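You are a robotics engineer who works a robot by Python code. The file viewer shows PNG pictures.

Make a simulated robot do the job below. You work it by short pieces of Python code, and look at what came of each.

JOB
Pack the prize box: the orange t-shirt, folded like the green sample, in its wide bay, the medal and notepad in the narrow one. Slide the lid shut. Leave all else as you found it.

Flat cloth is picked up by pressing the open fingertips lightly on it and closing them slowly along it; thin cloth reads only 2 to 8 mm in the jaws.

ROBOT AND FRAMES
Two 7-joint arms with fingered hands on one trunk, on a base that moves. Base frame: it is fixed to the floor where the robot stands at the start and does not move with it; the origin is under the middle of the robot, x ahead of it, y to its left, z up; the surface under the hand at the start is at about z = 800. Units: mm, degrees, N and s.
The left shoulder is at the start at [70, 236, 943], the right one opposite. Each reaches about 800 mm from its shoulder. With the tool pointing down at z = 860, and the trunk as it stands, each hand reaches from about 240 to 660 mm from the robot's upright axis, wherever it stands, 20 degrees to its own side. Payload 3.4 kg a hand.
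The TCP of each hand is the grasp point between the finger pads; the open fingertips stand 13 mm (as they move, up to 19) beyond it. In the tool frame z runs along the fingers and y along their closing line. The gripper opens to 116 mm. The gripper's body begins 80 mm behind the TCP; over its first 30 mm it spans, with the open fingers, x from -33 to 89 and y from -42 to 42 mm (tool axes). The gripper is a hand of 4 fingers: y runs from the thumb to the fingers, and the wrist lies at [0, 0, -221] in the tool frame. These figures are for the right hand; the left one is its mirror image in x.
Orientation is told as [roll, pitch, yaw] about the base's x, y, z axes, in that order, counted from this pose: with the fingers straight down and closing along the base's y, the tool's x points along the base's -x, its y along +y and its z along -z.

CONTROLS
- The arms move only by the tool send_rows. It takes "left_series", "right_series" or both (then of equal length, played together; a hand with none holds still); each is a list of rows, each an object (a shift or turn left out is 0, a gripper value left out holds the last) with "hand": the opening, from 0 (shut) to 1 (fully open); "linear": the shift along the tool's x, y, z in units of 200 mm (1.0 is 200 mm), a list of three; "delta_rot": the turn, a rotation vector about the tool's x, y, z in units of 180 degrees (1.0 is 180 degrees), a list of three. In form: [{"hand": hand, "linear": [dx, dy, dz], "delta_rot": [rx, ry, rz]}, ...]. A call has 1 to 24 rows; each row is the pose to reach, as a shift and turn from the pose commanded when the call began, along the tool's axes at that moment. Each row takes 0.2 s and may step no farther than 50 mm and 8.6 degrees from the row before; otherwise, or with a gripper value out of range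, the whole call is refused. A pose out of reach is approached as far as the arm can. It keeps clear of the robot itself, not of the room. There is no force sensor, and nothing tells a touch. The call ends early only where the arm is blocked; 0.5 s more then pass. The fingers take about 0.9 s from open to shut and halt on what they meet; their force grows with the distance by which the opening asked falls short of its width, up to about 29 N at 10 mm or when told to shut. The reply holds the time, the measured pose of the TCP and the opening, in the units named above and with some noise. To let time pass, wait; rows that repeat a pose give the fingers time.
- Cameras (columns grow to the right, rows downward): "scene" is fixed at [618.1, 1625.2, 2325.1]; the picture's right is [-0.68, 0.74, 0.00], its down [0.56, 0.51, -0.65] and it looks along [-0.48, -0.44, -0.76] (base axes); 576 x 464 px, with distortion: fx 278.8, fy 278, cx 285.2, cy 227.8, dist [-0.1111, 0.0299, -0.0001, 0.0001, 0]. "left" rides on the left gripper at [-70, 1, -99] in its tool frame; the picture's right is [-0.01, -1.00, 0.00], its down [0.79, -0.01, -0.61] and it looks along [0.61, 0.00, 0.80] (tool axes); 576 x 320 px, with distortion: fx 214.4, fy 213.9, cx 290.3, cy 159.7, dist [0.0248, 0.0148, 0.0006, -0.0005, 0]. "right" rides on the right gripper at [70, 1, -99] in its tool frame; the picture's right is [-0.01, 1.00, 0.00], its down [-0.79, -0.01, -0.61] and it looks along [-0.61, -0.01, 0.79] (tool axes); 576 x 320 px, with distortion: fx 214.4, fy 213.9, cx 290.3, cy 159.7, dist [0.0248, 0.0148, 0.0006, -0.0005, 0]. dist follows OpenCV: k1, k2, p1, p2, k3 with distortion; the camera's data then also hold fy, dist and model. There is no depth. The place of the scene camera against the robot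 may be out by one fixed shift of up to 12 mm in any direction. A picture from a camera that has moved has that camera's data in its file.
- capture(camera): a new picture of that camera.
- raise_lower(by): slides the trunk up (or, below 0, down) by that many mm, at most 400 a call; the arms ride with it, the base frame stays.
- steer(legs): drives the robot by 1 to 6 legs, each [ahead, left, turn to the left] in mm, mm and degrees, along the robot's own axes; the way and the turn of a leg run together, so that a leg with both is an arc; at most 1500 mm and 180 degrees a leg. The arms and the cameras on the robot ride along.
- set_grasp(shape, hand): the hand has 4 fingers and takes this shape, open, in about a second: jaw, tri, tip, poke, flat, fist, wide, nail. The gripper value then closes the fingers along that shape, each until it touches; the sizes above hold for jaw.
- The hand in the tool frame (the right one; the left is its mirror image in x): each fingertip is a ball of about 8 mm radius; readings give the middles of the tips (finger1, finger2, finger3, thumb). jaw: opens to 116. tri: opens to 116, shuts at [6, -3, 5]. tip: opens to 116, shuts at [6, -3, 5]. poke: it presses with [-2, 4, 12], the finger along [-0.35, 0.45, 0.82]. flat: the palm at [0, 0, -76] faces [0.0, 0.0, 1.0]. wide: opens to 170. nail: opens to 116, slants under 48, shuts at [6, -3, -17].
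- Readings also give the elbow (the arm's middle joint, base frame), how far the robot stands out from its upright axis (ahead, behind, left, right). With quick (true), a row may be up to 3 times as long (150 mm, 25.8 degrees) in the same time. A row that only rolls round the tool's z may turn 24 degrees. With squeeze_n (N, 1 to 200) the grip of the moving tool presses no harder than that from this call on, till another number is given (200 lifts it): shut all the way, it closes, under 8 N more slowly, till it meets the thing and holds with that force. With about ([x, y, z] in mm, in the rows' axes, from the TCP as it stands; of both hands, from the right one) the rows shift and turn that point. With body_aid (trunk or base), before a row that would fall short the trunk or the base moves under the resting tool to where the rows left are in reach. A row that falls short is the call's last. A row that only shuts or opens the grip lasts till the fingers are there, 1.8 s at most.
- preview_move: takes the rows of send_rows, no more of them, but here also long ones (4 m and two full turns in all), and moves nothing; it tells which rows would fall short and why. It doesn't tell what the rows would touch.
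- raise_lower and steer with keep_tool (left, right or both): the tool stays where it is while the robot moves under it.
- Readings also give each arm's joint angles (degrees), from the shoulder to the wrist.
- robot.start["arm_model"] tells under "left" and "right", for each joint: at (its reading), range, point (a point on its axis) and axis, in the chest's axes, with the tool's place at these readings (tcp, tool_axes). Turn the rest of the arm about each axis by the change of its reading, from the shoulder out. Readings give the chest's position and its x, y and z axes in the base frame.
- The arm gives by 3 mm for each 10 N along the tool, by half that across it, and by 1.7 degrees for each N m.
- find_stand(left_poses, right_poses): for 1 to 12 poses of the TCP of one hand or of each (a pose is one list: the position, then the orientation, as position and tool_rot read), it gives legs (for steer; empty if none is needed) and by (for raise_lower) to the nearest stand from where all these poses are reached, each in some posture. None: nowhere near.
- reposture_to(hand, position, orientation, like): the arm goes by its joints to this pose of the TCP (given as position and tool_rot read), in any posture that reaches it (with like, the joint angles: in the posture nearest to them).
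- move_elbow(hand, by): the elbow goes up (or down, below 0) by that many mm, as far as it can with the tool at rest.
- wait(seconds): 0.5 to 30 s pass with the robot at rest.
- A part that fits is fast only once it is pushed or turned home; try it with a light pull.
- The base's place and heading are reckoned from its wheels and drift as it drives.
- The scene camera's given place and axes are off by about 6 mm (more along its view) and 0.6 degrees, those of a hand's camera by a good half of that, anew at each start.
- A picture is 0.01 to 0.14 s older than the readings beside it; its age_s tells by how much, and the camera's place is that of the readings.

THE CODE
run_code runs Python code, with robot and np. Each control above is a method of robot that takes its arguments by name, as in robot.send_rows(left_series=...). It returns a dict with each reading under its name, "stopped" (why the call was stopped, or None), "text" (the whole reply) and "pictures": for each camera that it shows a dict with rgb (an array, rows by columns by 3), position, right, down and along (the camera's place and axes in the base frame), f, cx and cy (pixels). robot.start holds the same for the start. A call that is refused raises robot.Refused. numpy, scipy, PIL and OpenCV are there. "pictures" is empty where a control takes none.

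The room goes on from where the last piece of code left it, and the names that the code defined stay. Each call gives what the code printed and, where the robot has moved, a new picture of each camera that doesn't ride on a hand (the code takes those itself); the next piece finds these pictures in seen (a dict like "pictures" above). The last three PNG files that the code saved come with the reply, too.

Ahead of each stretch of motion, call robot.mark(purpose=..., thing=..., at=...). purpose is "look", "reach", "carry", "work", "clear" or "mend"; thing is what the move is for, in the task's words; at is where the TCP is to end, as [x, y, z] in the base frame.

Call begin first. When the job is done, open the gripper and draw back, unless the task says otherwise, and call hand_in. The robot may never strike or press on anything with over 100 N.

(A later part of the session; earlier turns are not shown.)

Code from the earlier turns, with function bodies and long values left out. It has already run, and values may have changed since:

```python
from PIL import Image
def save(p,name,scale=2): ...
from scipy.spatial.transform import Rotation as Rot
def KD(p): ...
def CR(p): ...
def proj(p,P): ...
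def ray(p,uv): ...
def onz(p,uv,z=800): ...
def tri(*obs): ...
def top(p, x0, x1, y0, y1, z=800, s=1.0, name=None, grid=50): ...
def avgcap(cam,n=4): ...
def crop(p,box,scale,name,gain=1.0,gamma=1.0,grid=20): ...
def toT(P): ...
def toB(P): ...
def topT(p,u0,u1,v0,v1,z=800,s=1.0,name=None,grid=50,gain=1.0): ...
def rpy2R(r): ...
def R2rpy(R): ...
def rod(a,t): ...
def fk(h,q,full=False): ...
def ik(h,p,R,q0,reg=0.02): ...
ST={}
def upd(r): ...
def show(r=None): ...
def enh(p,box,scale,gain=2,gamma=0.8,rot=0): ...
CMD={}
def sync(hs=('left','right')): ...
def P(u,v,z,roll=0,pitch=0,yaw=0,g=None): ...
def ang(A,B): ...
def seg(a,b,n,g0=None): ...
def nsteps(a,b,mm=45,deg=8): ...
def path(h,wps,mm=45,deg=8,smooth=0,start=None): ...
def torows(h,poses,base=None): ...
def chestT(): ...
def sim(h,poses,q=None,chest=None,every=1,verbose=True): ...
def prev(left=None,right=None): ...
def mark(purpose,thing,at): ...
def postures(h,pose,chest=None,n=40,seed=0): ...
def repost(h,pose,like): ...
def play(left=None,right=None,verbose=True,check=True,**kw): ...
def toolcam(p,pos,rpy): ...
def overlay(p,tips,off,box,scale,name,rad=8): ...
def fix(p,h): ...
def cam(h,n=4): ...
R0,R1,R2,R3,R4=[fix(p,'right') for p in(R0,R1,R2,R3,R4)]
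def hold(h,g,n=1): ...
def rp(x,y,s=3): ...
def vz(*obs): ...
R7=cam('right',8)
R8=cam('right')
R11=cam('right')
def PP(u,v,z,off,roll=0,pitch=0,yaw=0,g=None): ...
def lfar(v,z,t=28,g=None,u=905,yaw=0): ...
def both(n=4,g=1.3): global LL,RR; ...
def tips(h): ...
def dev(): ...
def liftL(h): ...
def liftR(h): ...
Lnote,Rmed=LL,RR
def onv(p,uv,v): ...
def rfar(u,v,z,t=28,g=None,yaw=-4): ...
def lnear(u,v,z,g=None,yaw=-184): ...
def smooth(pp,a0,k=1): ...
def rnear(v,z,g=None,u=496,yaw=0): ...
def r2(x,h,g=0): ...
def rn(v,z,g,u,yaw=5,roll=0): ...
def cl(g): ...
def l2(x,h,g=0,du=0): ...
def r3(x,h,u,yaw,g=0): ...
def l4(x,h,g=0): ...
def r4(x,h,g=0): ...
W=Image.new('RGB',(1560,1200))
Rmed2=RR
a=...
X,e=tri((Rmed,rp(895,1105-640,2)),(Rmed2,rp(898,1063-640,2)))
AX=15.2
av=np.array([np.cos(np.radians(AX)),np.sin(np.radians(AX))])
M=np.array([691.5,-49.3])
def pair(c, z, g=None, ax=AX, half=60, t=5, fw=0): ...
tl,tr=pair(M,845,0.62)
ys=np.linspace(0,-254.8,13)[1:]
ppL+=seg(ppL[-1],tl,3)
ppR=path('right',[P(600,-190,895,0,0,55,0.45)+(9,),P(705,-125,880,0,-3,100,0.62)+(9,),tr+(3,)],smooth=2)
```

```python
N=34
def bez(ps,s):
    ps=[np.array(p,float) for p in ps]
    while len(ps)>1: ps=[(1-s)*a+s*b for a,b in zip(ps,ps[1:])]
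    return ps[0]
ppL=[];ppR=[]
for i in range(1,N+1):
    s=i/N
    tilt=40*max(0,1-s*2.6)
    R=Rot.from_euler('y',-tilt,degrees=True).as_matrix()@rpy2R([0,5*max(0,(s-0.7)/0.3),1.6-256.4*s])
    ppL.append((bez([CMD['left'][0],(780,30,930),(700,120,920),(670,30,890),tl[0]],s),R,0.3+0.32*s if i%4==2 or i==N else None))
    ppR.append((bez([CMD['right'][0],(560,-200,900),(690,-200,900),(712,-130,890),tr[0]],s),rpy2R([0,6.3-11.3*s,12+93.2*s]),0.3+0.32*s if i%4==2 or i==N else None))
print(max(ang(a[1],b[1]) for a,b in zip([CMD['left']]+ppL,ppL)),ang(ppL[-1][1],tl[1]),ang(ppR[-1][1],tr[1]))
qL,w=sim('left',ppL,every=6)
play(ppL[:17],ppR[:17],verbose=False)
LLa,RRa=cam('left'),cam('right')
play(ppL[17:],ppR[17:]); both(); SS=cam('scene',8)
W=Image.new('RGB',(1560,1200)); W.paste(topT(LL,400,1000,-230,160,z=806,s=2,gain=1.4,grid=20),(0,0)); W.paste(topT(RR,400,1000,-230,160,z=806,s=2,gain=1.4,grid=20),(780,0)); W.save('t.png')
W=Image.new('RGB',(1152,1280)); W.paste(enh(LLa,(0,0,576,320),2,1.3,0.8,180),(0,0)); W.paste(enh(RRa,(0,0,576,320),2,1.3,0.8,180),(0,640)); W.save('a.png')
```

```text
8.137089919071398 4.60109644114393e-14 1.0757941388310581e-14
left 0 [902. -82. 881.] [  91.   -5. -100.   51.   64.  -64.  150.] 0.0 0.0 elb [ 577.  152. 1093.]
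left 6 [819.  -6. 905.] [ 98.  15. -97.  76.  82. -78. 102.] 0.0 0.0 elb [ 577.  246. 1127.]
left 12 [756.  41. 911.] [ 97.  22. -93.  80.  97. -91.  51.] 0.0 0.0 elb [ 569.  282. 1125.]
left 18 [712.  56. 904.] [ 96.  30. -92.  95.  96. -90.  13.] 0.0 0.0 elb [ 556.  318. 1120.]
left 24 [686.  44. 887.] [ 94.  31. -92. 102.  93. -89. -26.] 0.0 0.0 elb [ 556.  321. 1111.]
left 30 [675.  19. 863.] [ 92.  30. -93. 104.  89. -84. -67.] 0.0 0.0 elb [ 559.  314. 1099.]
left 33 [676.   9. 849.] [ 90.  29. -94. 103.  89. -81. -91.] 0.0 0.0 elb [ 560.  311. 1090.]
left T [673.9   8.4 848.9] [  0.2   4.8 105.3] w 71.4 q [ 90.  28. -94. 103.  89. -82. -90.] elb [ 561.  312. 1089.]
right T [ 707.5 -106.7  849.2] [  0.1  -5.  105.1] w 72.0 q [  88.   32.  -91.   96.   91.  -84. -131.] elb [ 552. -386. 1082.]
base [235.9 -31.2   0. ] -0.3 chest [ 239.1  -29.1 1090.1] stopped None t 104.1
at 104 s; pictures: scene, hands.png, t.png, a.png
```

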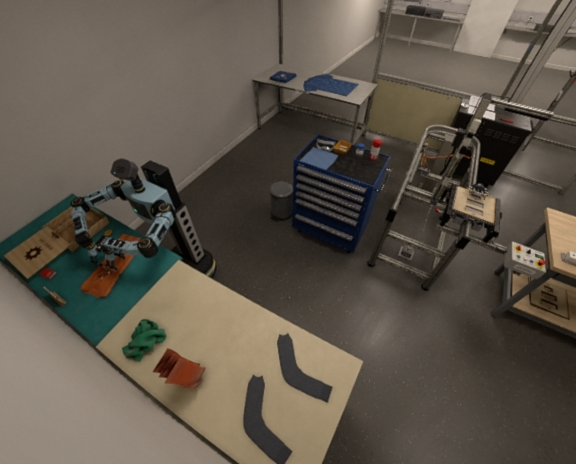

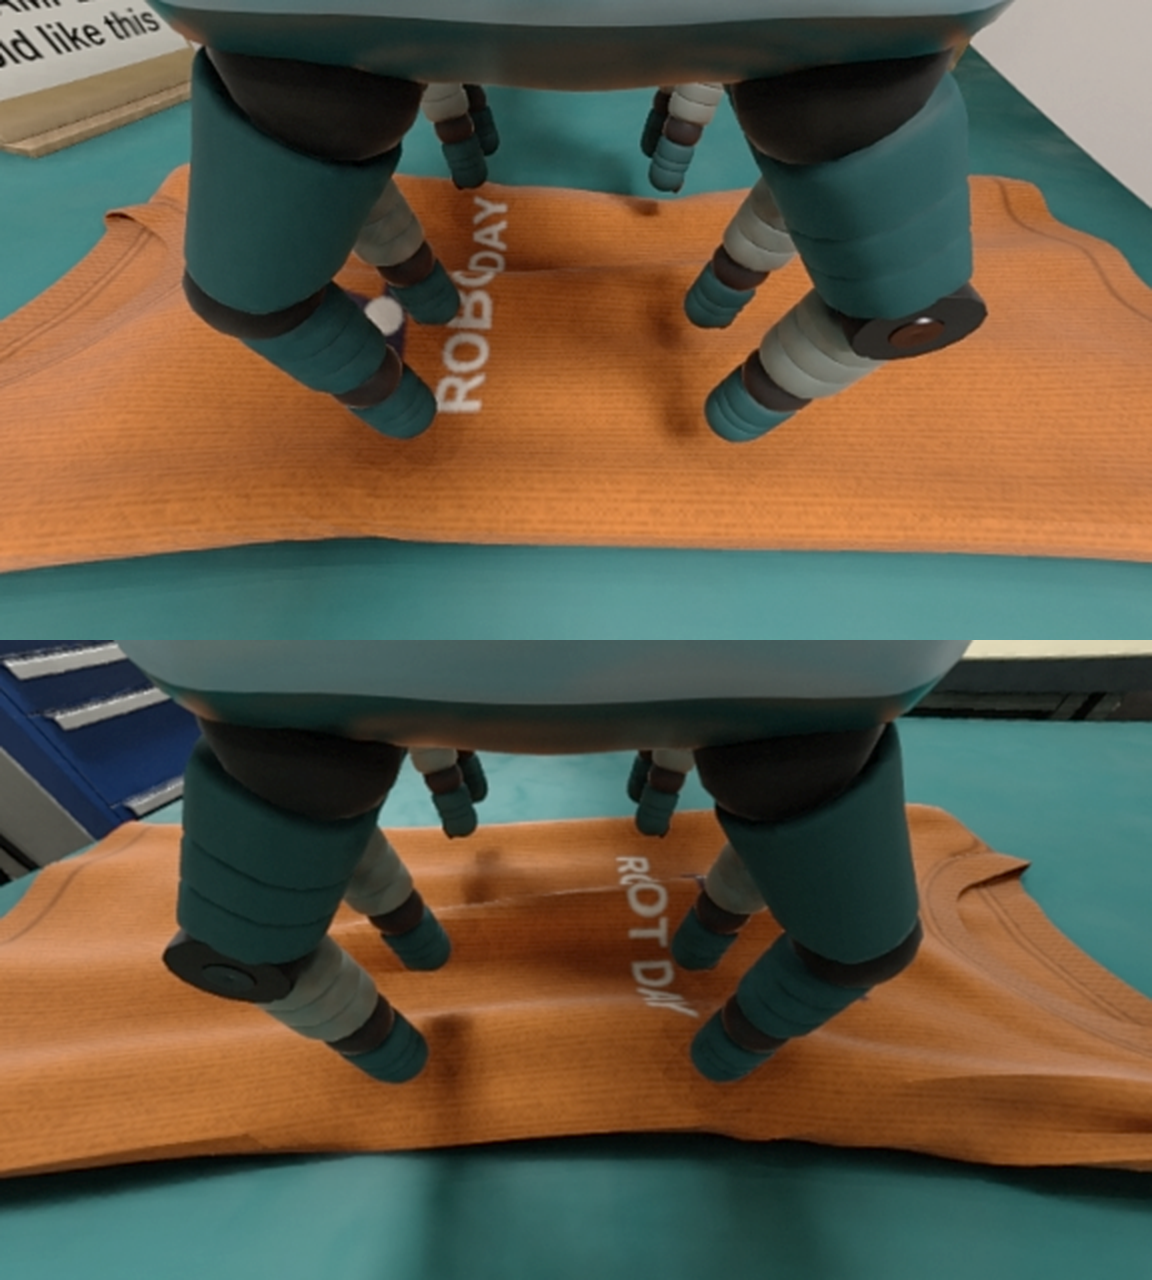

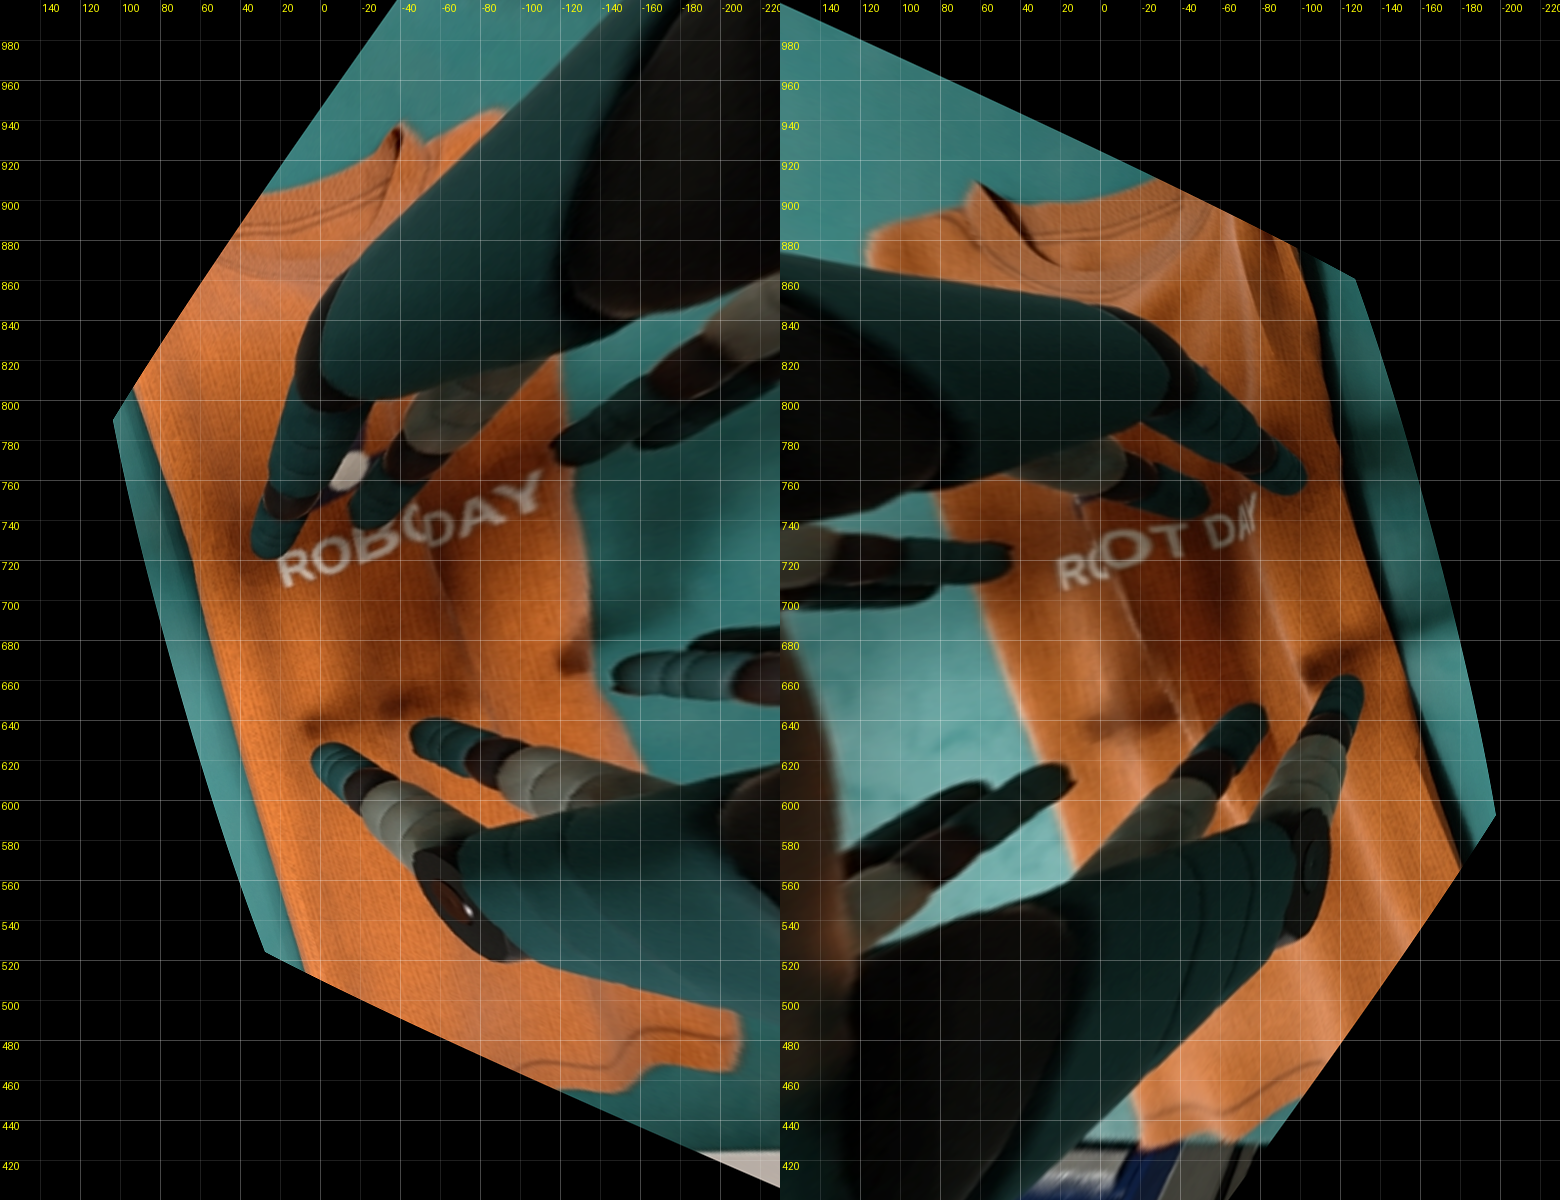

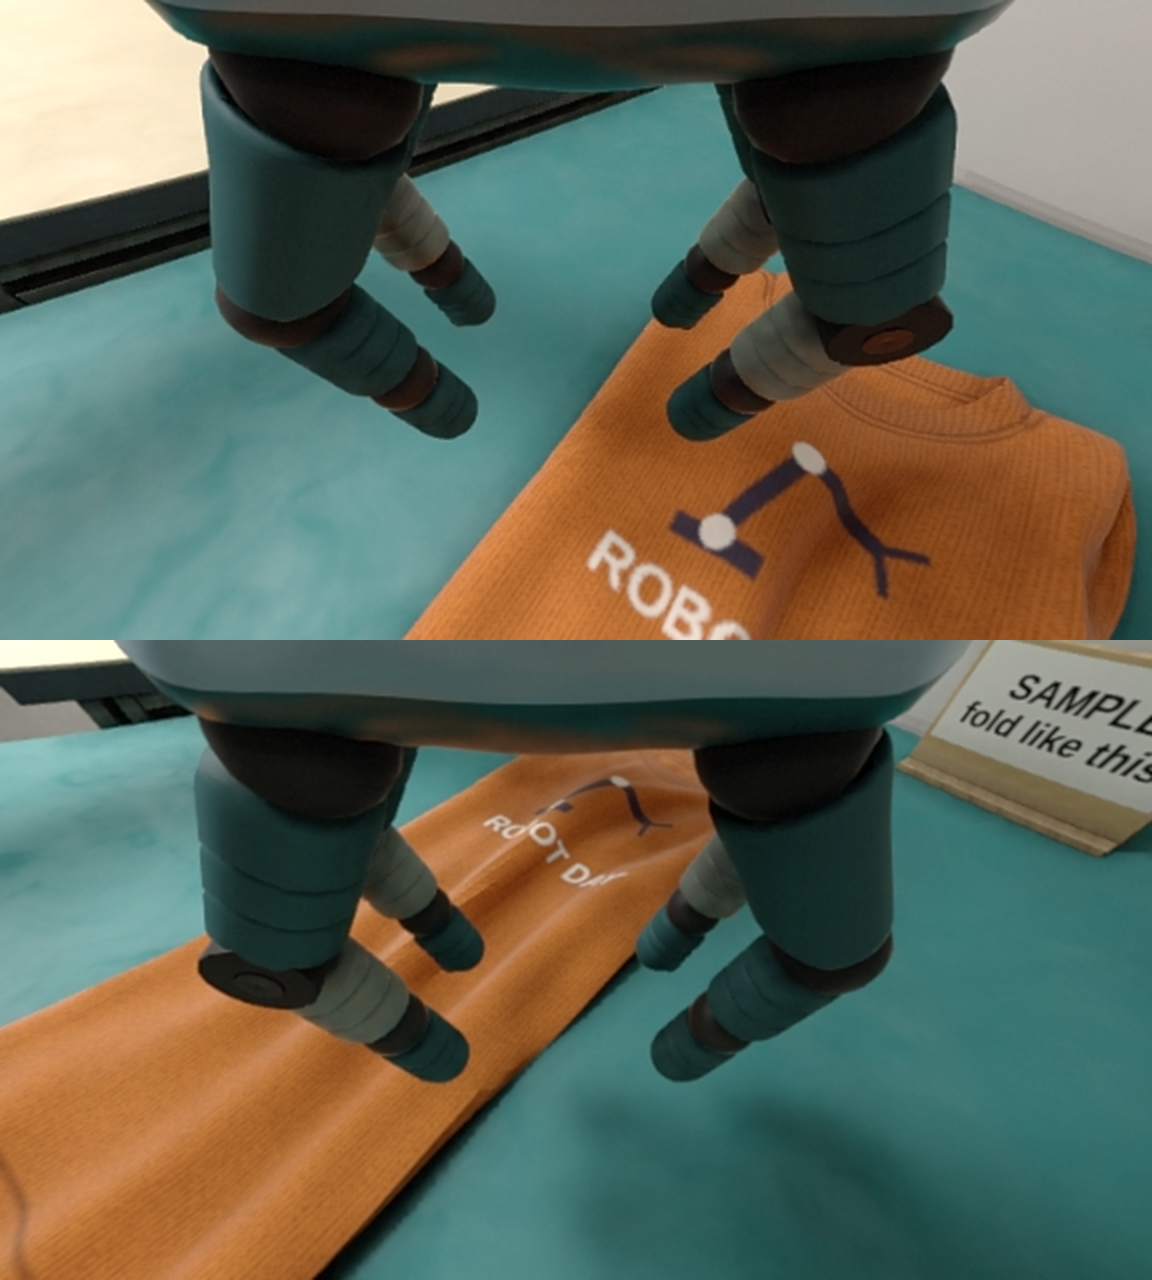

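```python
M=np.array([690.,-43.])
def pl(lst,**k): return play([a[0] for a in lst],[a[1] for a in lst],**k)
pl([pair(M,z,0.62) for z in(832,821,814,811,809.3)]); dev()
mark('work','orange t-shirt',(706,-101,813))
pl([pair(M,809.3,g) for g in np.linspace(0.62,0.22,9)[1:]]); dev(); both()
```

```text
left T [672.3  15.2 817.1] [  0.1   4.7 105.4] w 71.4 q [ 87.  29. -96. 104.  86. -79. -90.] elb [ 558.  315. 1074.]
right T [ 705.9 -100.4  816.9] [  0.   -4.8 105.1] w 72.0 q [  85.   30.  -93.   95.   88.  -81. -131.] elb [ 554. -379. 1066.]
base [235.9 -31.2   0. ] -0.3 chest [ 237.5  -29.1 1090.4] stopped None t 105.4
left dev [-1.9 -0.1  3.3] w 71.4 tips [[624.8, 21.6, 810.1], [635.4, -15.1, 814.4], [719.8, 8.0, 813.6], [710.6, 44.6, 811.1]]
right dev [0.1 0.9 3.1] w 72.0 tips [[667.9, -129.8, 810.6], [658.5, -92.5, 813.4], [743.3, -70.5, 813.9], [753.1, -106.2, 810.5]]
left T [672.2  15.  817.7] [  0.    4.5 105.3] w 27.2 q [ 87.  29. -96. 103.  86. -79. -90.] elb [ 558.  315. 1074.]
right T [ 705.6 -100.3  816.8] [  0.   -4.8 105.1] w 24.1 q [  85.   30.  -93.   95.   88.  -82. -131.] elb [ 554. -379. 1066.]
base [235.9 -31.2   0. ] -0.3 chest [ 237.   -29.1 1090.1] stopped None t 111.0
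left dev [-1.9 -0.3  3.9] w 27.2 tips [[646.5, 27.9, 811.8], [657.5, -9.1, 815.2], [697.7, 1.8, 815.0], [689.0, 38.9, 811.4]]
right dev [-0.2  1.   3. ] w 24.1 tips [[693.4, -122.0, 811.8], [684.8, -85.4, 815.5], [716.4, -77.5, 815.5], [729.0, -113.3, 811.2]]
at 111 s; pictures: scene, hands.png
```

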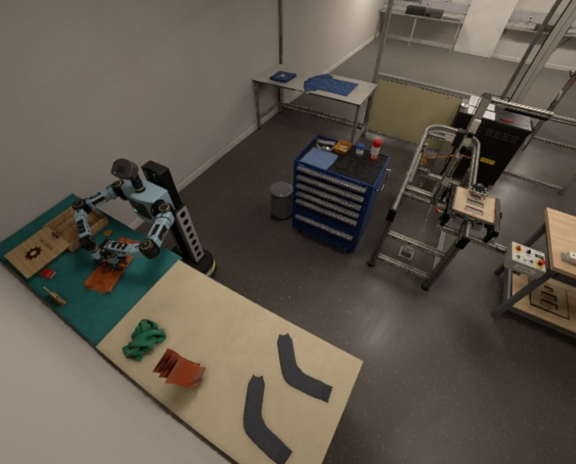

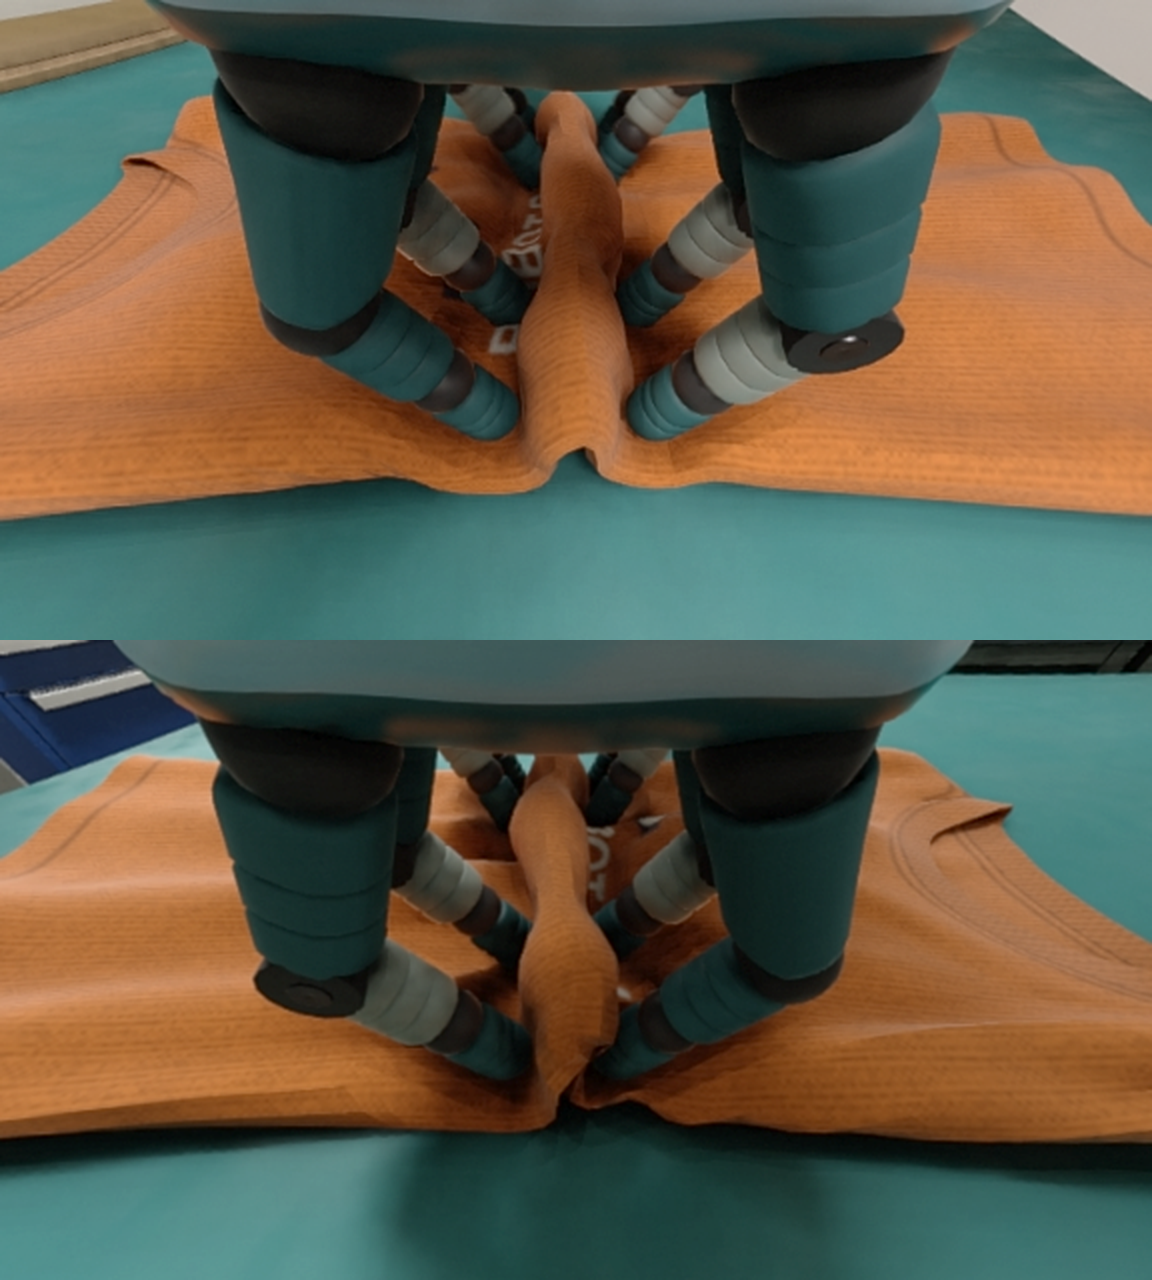

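```python
pl([pair(M,809.3,g) for g in(0.17,0.12,0.07,0.02,0,0)]); dev()
mark('carry','orange t-shirt',(706,-101,894))
pl([pair(M,z,0) for z in(814,824,840,858,876,890)]); dev(); both(); SS=cam('scene',8)
enh(SS,(40,200,180,330),8,1.8).save('s.png')
```

```text
left T [672.5  15.3 815.7] [  0.    4.7 105.3] w 14.3 q [ 87.  29. -96. 104.  86. -79. -90.] elb [ 558.  315. 1074.]
right T [ 706.  -100.   815.6] [  0.   -4.9 105.1] w 13.7 q [  85.   30.  -93.   95.   88.  -81. -131.] elb [ 554. -379. 1066.]
base [235.9 -31.2   0. ] -0.3 chest [ 238.2  -28.9 1090.1] stopped None t 113.2
left dev [-1.7 -0.   1.9] w 14.3 tips [[658.8, 30.9, 811.6], [668.8, -5.6, 816.1], [686.2, -0.4, 815.5], [677.1, 35.6, 812.5]]
right dev [0.2 1.2 1.8] w 13.7 tips [[703.0, -120.5, 812.1], [692.2, -83.5, 814.7], [709.1, -79.4, 814.0], [719.9, -116.0, 811.8]]
left T [673.2  14.9 894.4] [  0.2   4.8 105.4] w 14.3 q [ 93.  30. -89. 104.  93. -87. -90.] elb [ 558.  317. 1106.]
right T [ 706.  -100.1  894.3] [  0.1  -5.  105.1] w 13.7 q [  91.   31.  -87.   96.   94.  -89. -130.] elb [ 555. -381. 1100.]
base [235.9 -31.2   0. ] -0.3 chest [ 239.3  -29.  1093.7] stopped None t 115.7
left dev [-1.  -0.4 -0.1] w 14.3 tips [[659.5, 30.5, 890.3], [669.6, -6.0, 894.8], [686.9, -0.7, 894.2], [677.8, 35.2, 891.1]]
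right dev [ 0.1  1.1 -0.2] w 13.7 tips [[703.0, -120.6, 890.7], [692.2, -83.6, 893.4], [709.1, -79.5, 892.7], [719.9, -116.1, 890.4]]
at 116 s; pictures: scene, hands.png, s.png
```

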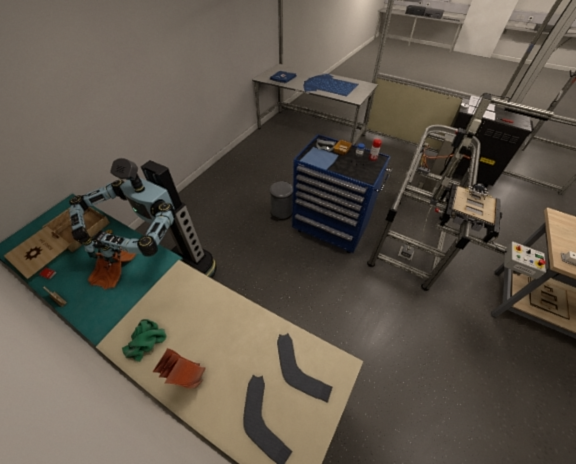

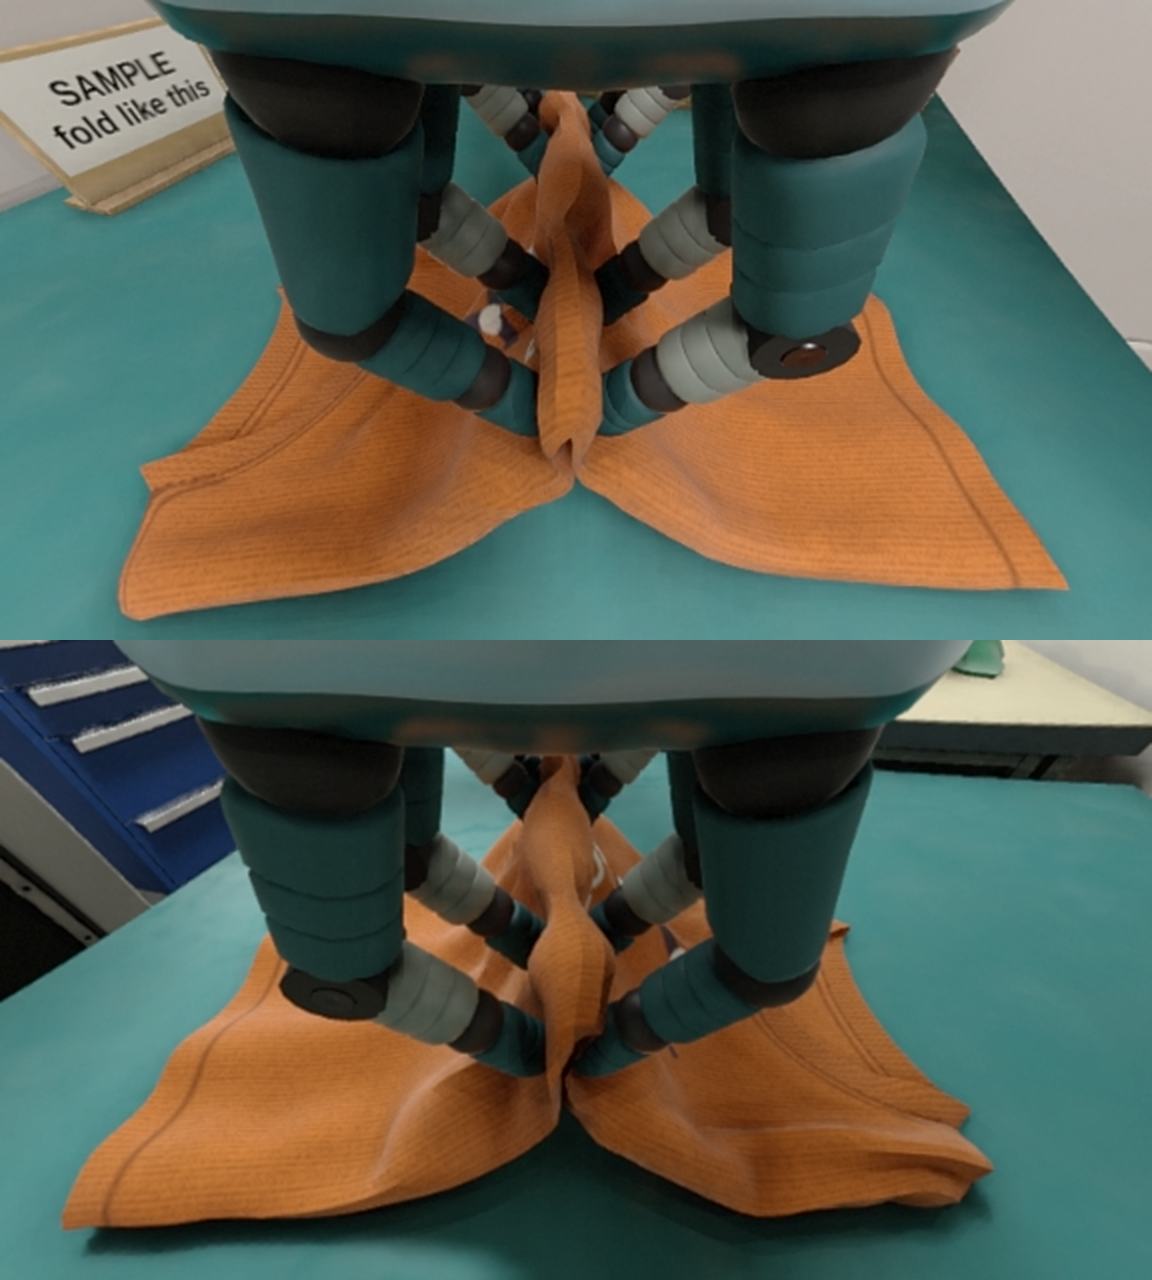

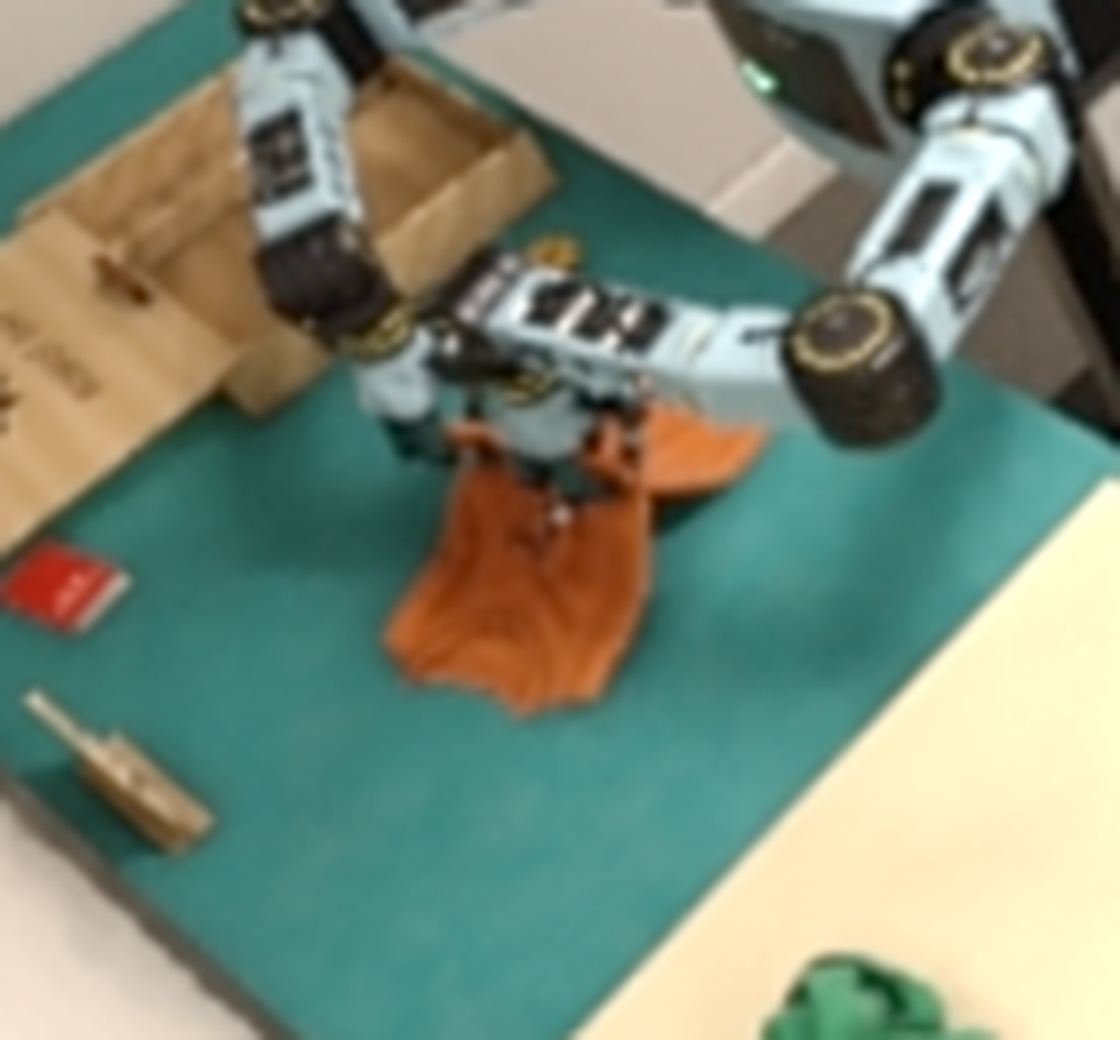

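```python
mark('carry','orange t-shirt',(775,-170,1130))
lst=[]
for z in(905,930,958,986,1012,1036,1058,1078,1095,1108,1118,1124,1127):
    s=np.clip((z-1010)/117,0,1)**1.6; f=np.clip((z-900)/200,0,1)
    lst.append(pair(M*(1-s)+np.array([775,-110])*s,z,0,ax=AX*(1-s)-1*s,fw=20*f))
sim('left',[a[0] for a in lst],every=6); sim('right',[a[1] for a in lst],every=6)
pl(lst); dev(); both(); SS=cam('scene',8)
enh(SS,(20,170,180,310),8,1.8).save('s.png'); print(ST['stands out'])
```

```text
left 0 [674.  15. 909.] [ 94.  30. -88. 104.  94. -88. -90.] 0.0 0.0 elb [ 558.  317. 1113.]
left 6 [ 697.   -0. 1062.] [110.  23. -80.  98.  96. -99. -94.] 0.0 0.0 elb [ 552.  288. 1190.]
left 12 [ 775.  -50. 1131.] [ 115.    7.  -79.   65.   93.  -98. -122.] 0.0 0.0 elb [ 553.  209. 1216.]
right 0 [ 706. -101.  909.] [  92.   31.  -87.   96.   95.  -90. -130.] 0.0 0.0 elb [ 555. -382. 1105.]
right 6 [ 721. -119. 1062.] [ 106.   35.  -77.   99.   97.  -96. -126.] 0.0 0.0 elb [ 534. -402. 1166.]
right 12 [ 772. -170. 1131.] [ 113.   34.  -77.   84.   94. -101. -128.] 0.0 0.0 elb [ 527. -396. 1194.]
left T [ 773.8  -50.7 1130.6] [-19.9   4.6  87.6] w 14.3 q [ 115.    6.  -79.   65.   92.  -99. -121.] elb [ 553.  209. 1215.]
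right T [ 772.7 -169.9 1131.3] [-20.1  -4.8  90.8] w 13.7 q [ 113.   34.  -76.   85.   94. -101. -128.] elb [ 526. -396. 1193.]
base [235.9 -31.2   0. ] -0.3 chest [ 239.3  -29.7 1093.2] stopped None t 119.2
left dev [-0.7 -1.1 -0.6] w 14.3 tips [[766.9, -31.9, 1123.6], [766.3, -69.8, 1128.1], [782.2, -69.5, 1133.6], [785.2, -31.4, 1130.1]]
right dev [0.3 0.5 0.1] w 13.7 tips [[766.1, -188.4, 1125.9], [764.3, -150.7, 1127.8], [781.4, -150.9, 1132.8], [783.3, -187.7, 1131.9]]
[580.0, 260.0, 310.0, 440.0]
at 120 s; pictures: scene, hands.png, s.png
```

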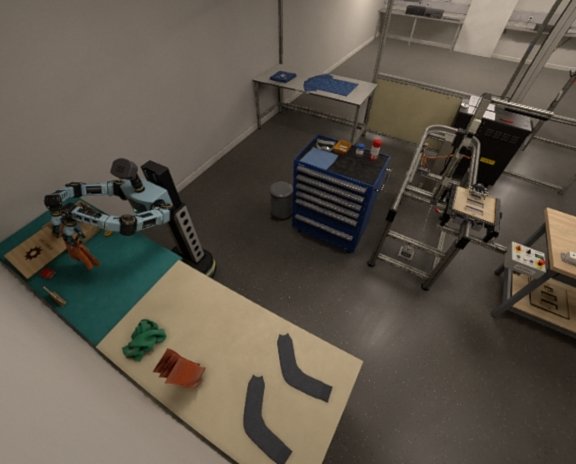

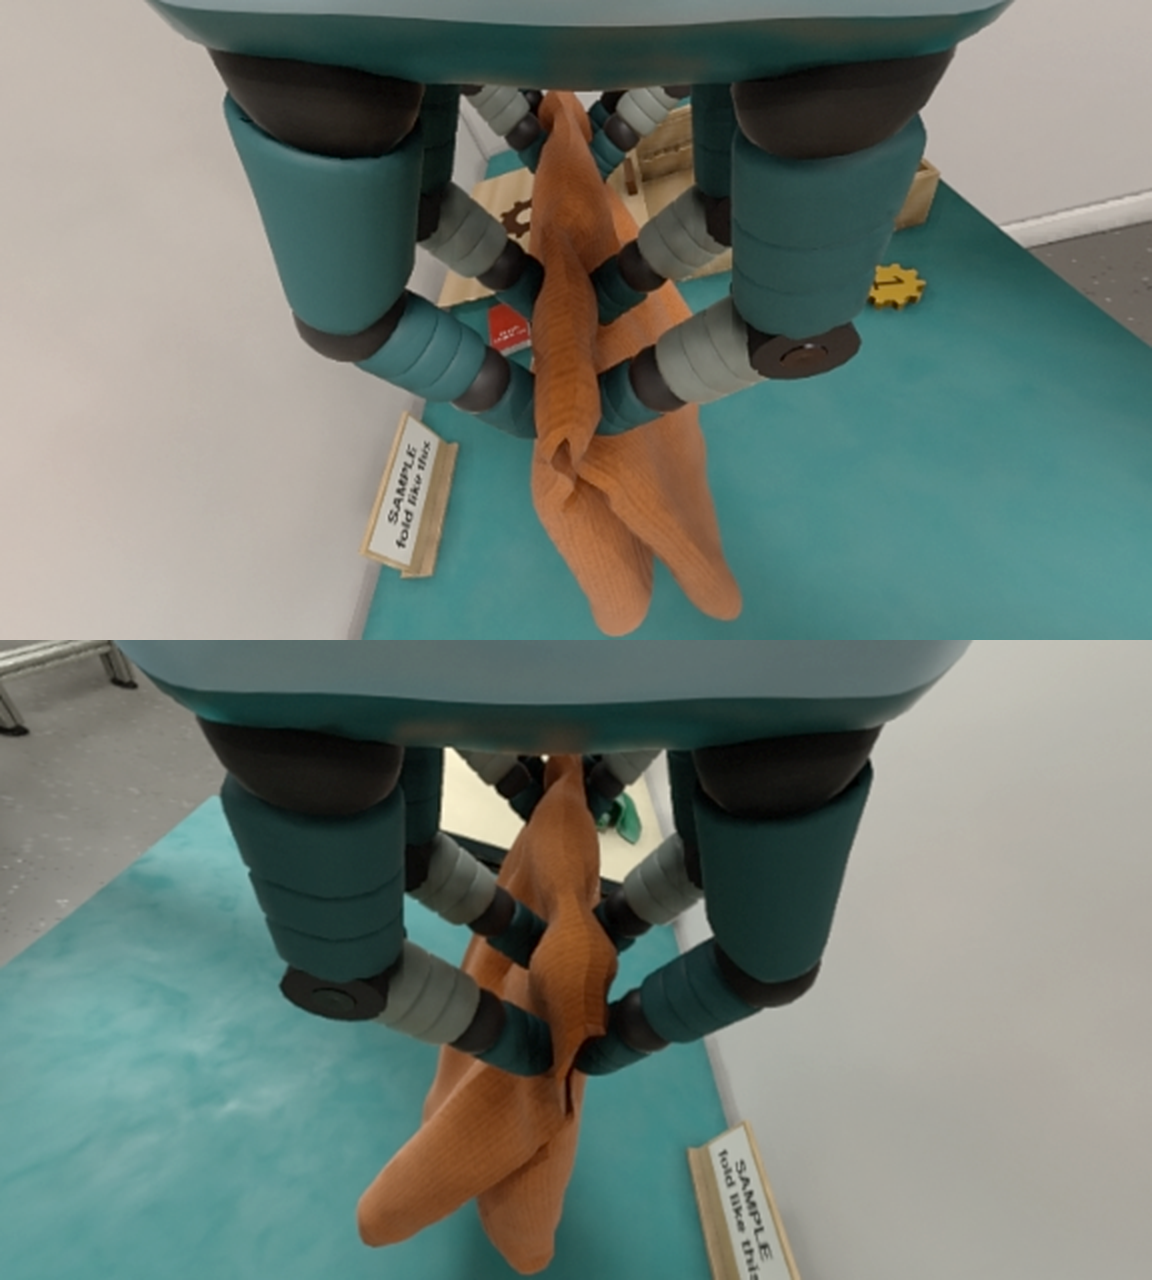

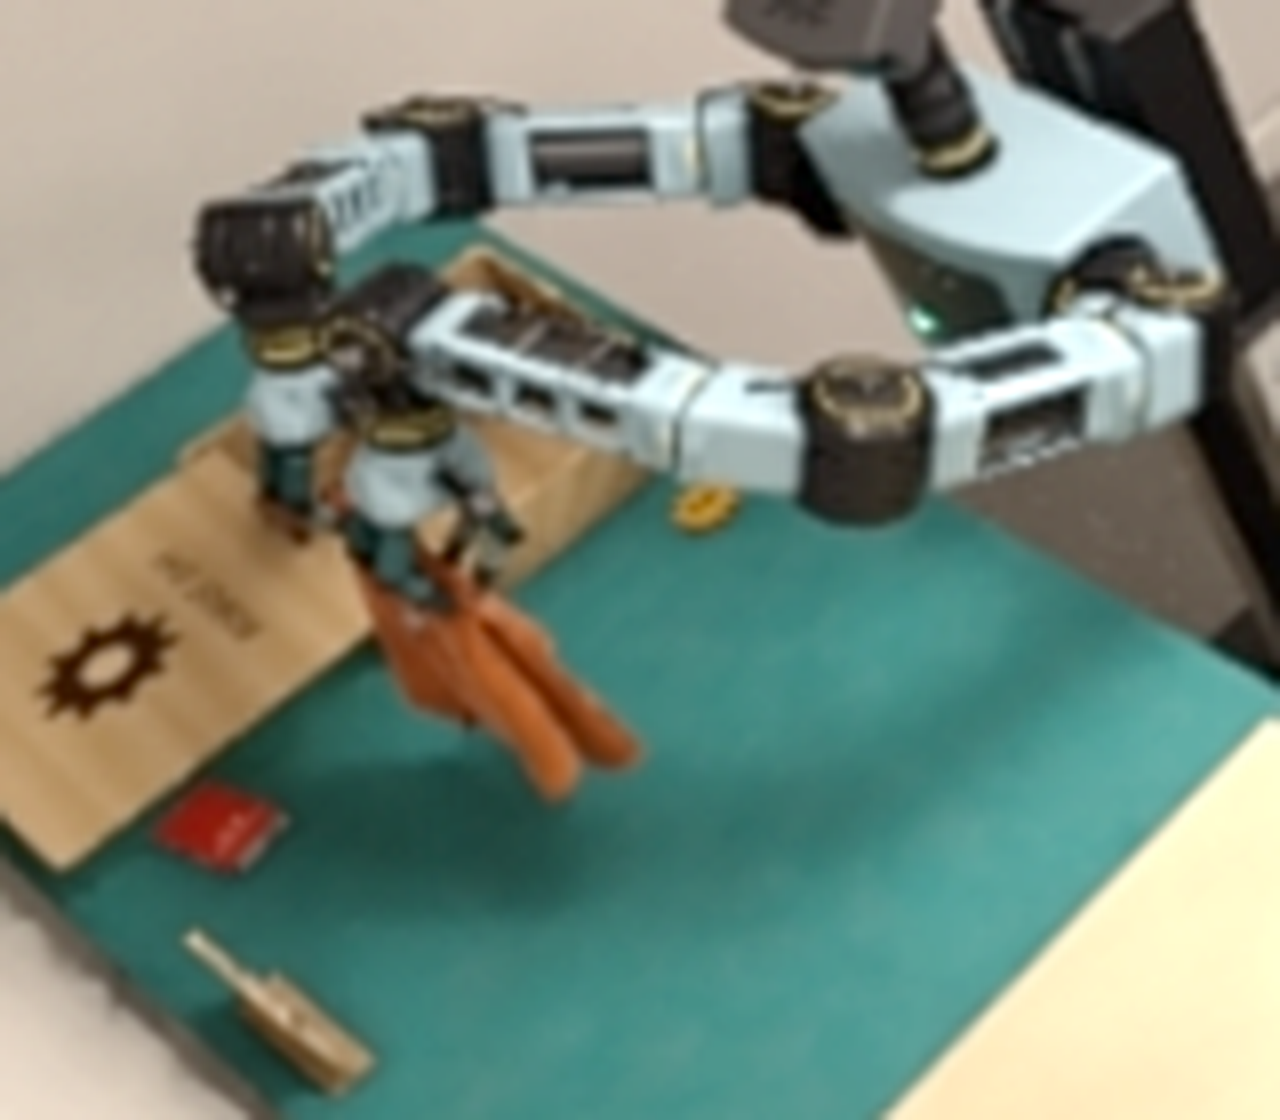

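```python
show()
sp=lambda x,y:(20+x/8-.5,170+y/8-.5)
for nm,a,b in(('collar half left',rp(620,633,2),sp(555,797)),('hem half left',rp(725,618,2),sp(627,762))):
    X,e=tri((LL,a),(SS,b)); print(nm,toT(X).round(),e)
for z in(900,915,930):
    print(z,'L',toT(onz(LL,[rp(620,633,2),rp(725,618,2)],z)).round().tolist(),'R',toT(onz(RR,[rp(530,1272-640,2),rp(372,1245-640,2)],z)).round().tolist())
# bay edges from the earlier close pictures
print('divider foot',toT(onz(R11,[(200-430/7,300-863/7),(200-1380/7,300-865/7)],806)).round())
print('right wall foot',toT(onz(R11,[(200-450/7,300-508/7),(200-1080/7,300-495/7)],806)).round())
topT(Rmed,430,860,-560,-340,z=866,s=2.5,gain=1.7,grid=20,name='t.png')
topT(R8,420,620,-780,-500,z=866,s=3.5,gain=1.7,grid=20,name='r.png')
```

```text
left T [ 773.8  -50.7 1130.6] [-19.9   4.6  87.6] w 14.3 q [ 115.    6.  -79.   65.   92.  -99. -121.] elb [ 553.  209. 1215.]
right T [ 772.7 -169.9 1131.3] [-20.1  -4.8  90.8] w 13.7 q [ 113.   34.  -76.   85.   94. -101. -128.] elb [ 526. -396. 1193.]
base [235.9 -31.2   0. ] -0.3 chest [ 239.3  -29.7 1093.2] stopped None t 119.2
collar half left [815.  -4. 947.] [array([1.6, 0.7]), array([ 0.3, -0.1])]
hem half left [762. -12. 918.] [array([0.5, 0.1]), array([ 0.1, -0. ])]
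900 L [[826.0, -9.0, 900.0], [762.0, -14.0, 900.0]] R [[833.0, -209.0, 900.0], [738.0, -198.0, 900.0]]
915 L [[822.0, -8.0, 915.0], [761.0, -12.0, 915.0]] R [[829.0, -211.0, 915.0], [738.0, -200.0, 915.0]]
930 L [[818.0, -6.0, 930.0], [760.0, -10.0, 930.0]] R [[825.0, -213.0, 930.0], [739.0, -202.0, 930.0]]
divider foot [[ 618. -660.  806.]
 [ 494. -657.  806.]]
right wall foot [[ 578. -746.  806.]
 [ 474. -744.  806.]]
at 120 s; pictures: t.png, r.png
```

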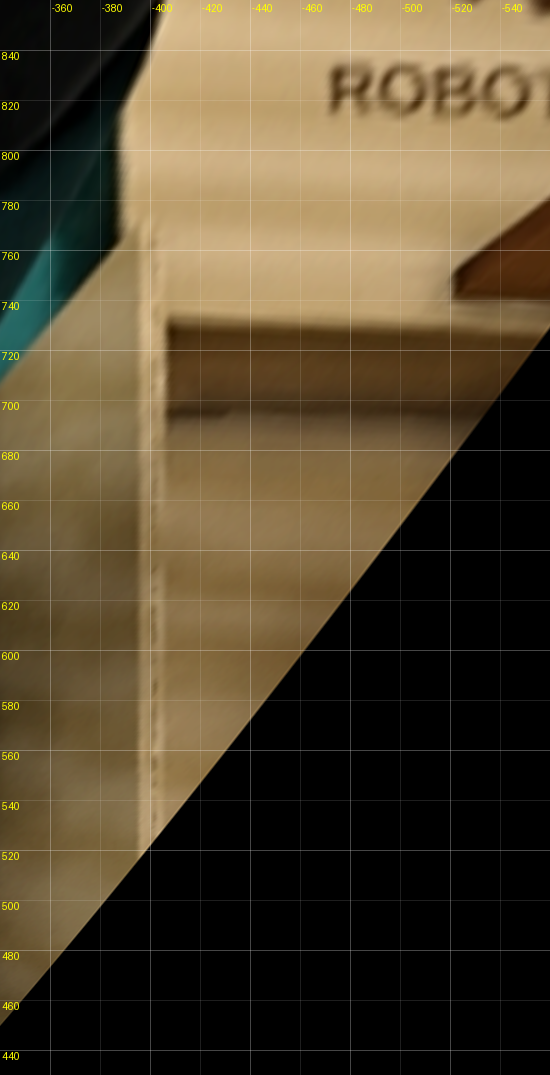

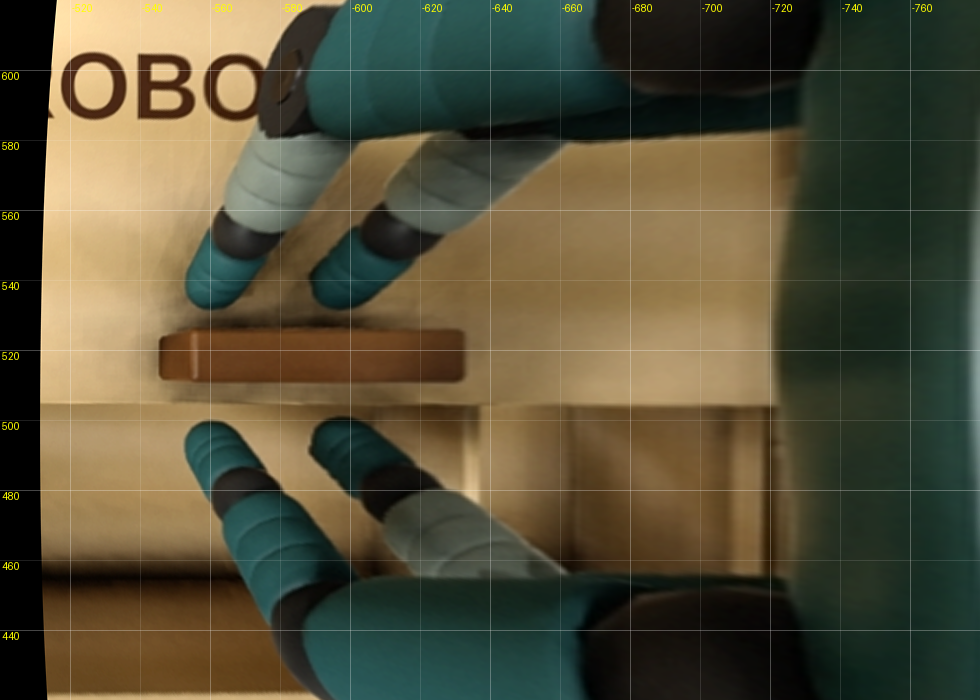

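```python
mark('carry','orange t-shirt',(690,-593,1131))
r=upd(robot.steer(legs=[[-81,-423,0]])); print(r['text'].split('\n')[0]); sync(); show()
both(); SS=cam('scene',8)
enh(SS,(0,140,160,300),7,1.8).save('s.png')
W=Image.new('RGB',(1600,1000)); W.paste(topT(LL,400,900,-780,-380,z=859,s=2,gain=1.4,grid=20),(0,0)); W.paste(topT(RR,400,900,-780,-380,z=859,s=2,gain=1.4,grid=20),(800,0)); W.save('t.png')
```

```text
clock: 123.6
left T [ 694.5 -469.7 1130.7] [-19.8   4.6  86.8] w 14.3 q [ 115.    7.  -78.   65.   92.  -99. -121.] elb [ 475. -208. 1215.]
right T [ 693.2 -589.1 1131.1] [-20.1  -4.8  90.4] w 13.7 q [ 113.   34.  -76.   85.   94. -101. -128.] elb [ 445. -814. 1193.]
base [ 157.1 -441.     0. ] -0.4 chest [ 160.8 -445.2 1093.2] stopped None t 123.6
at 125 s; pictures: scene, hands.png, s.png, t.png
```

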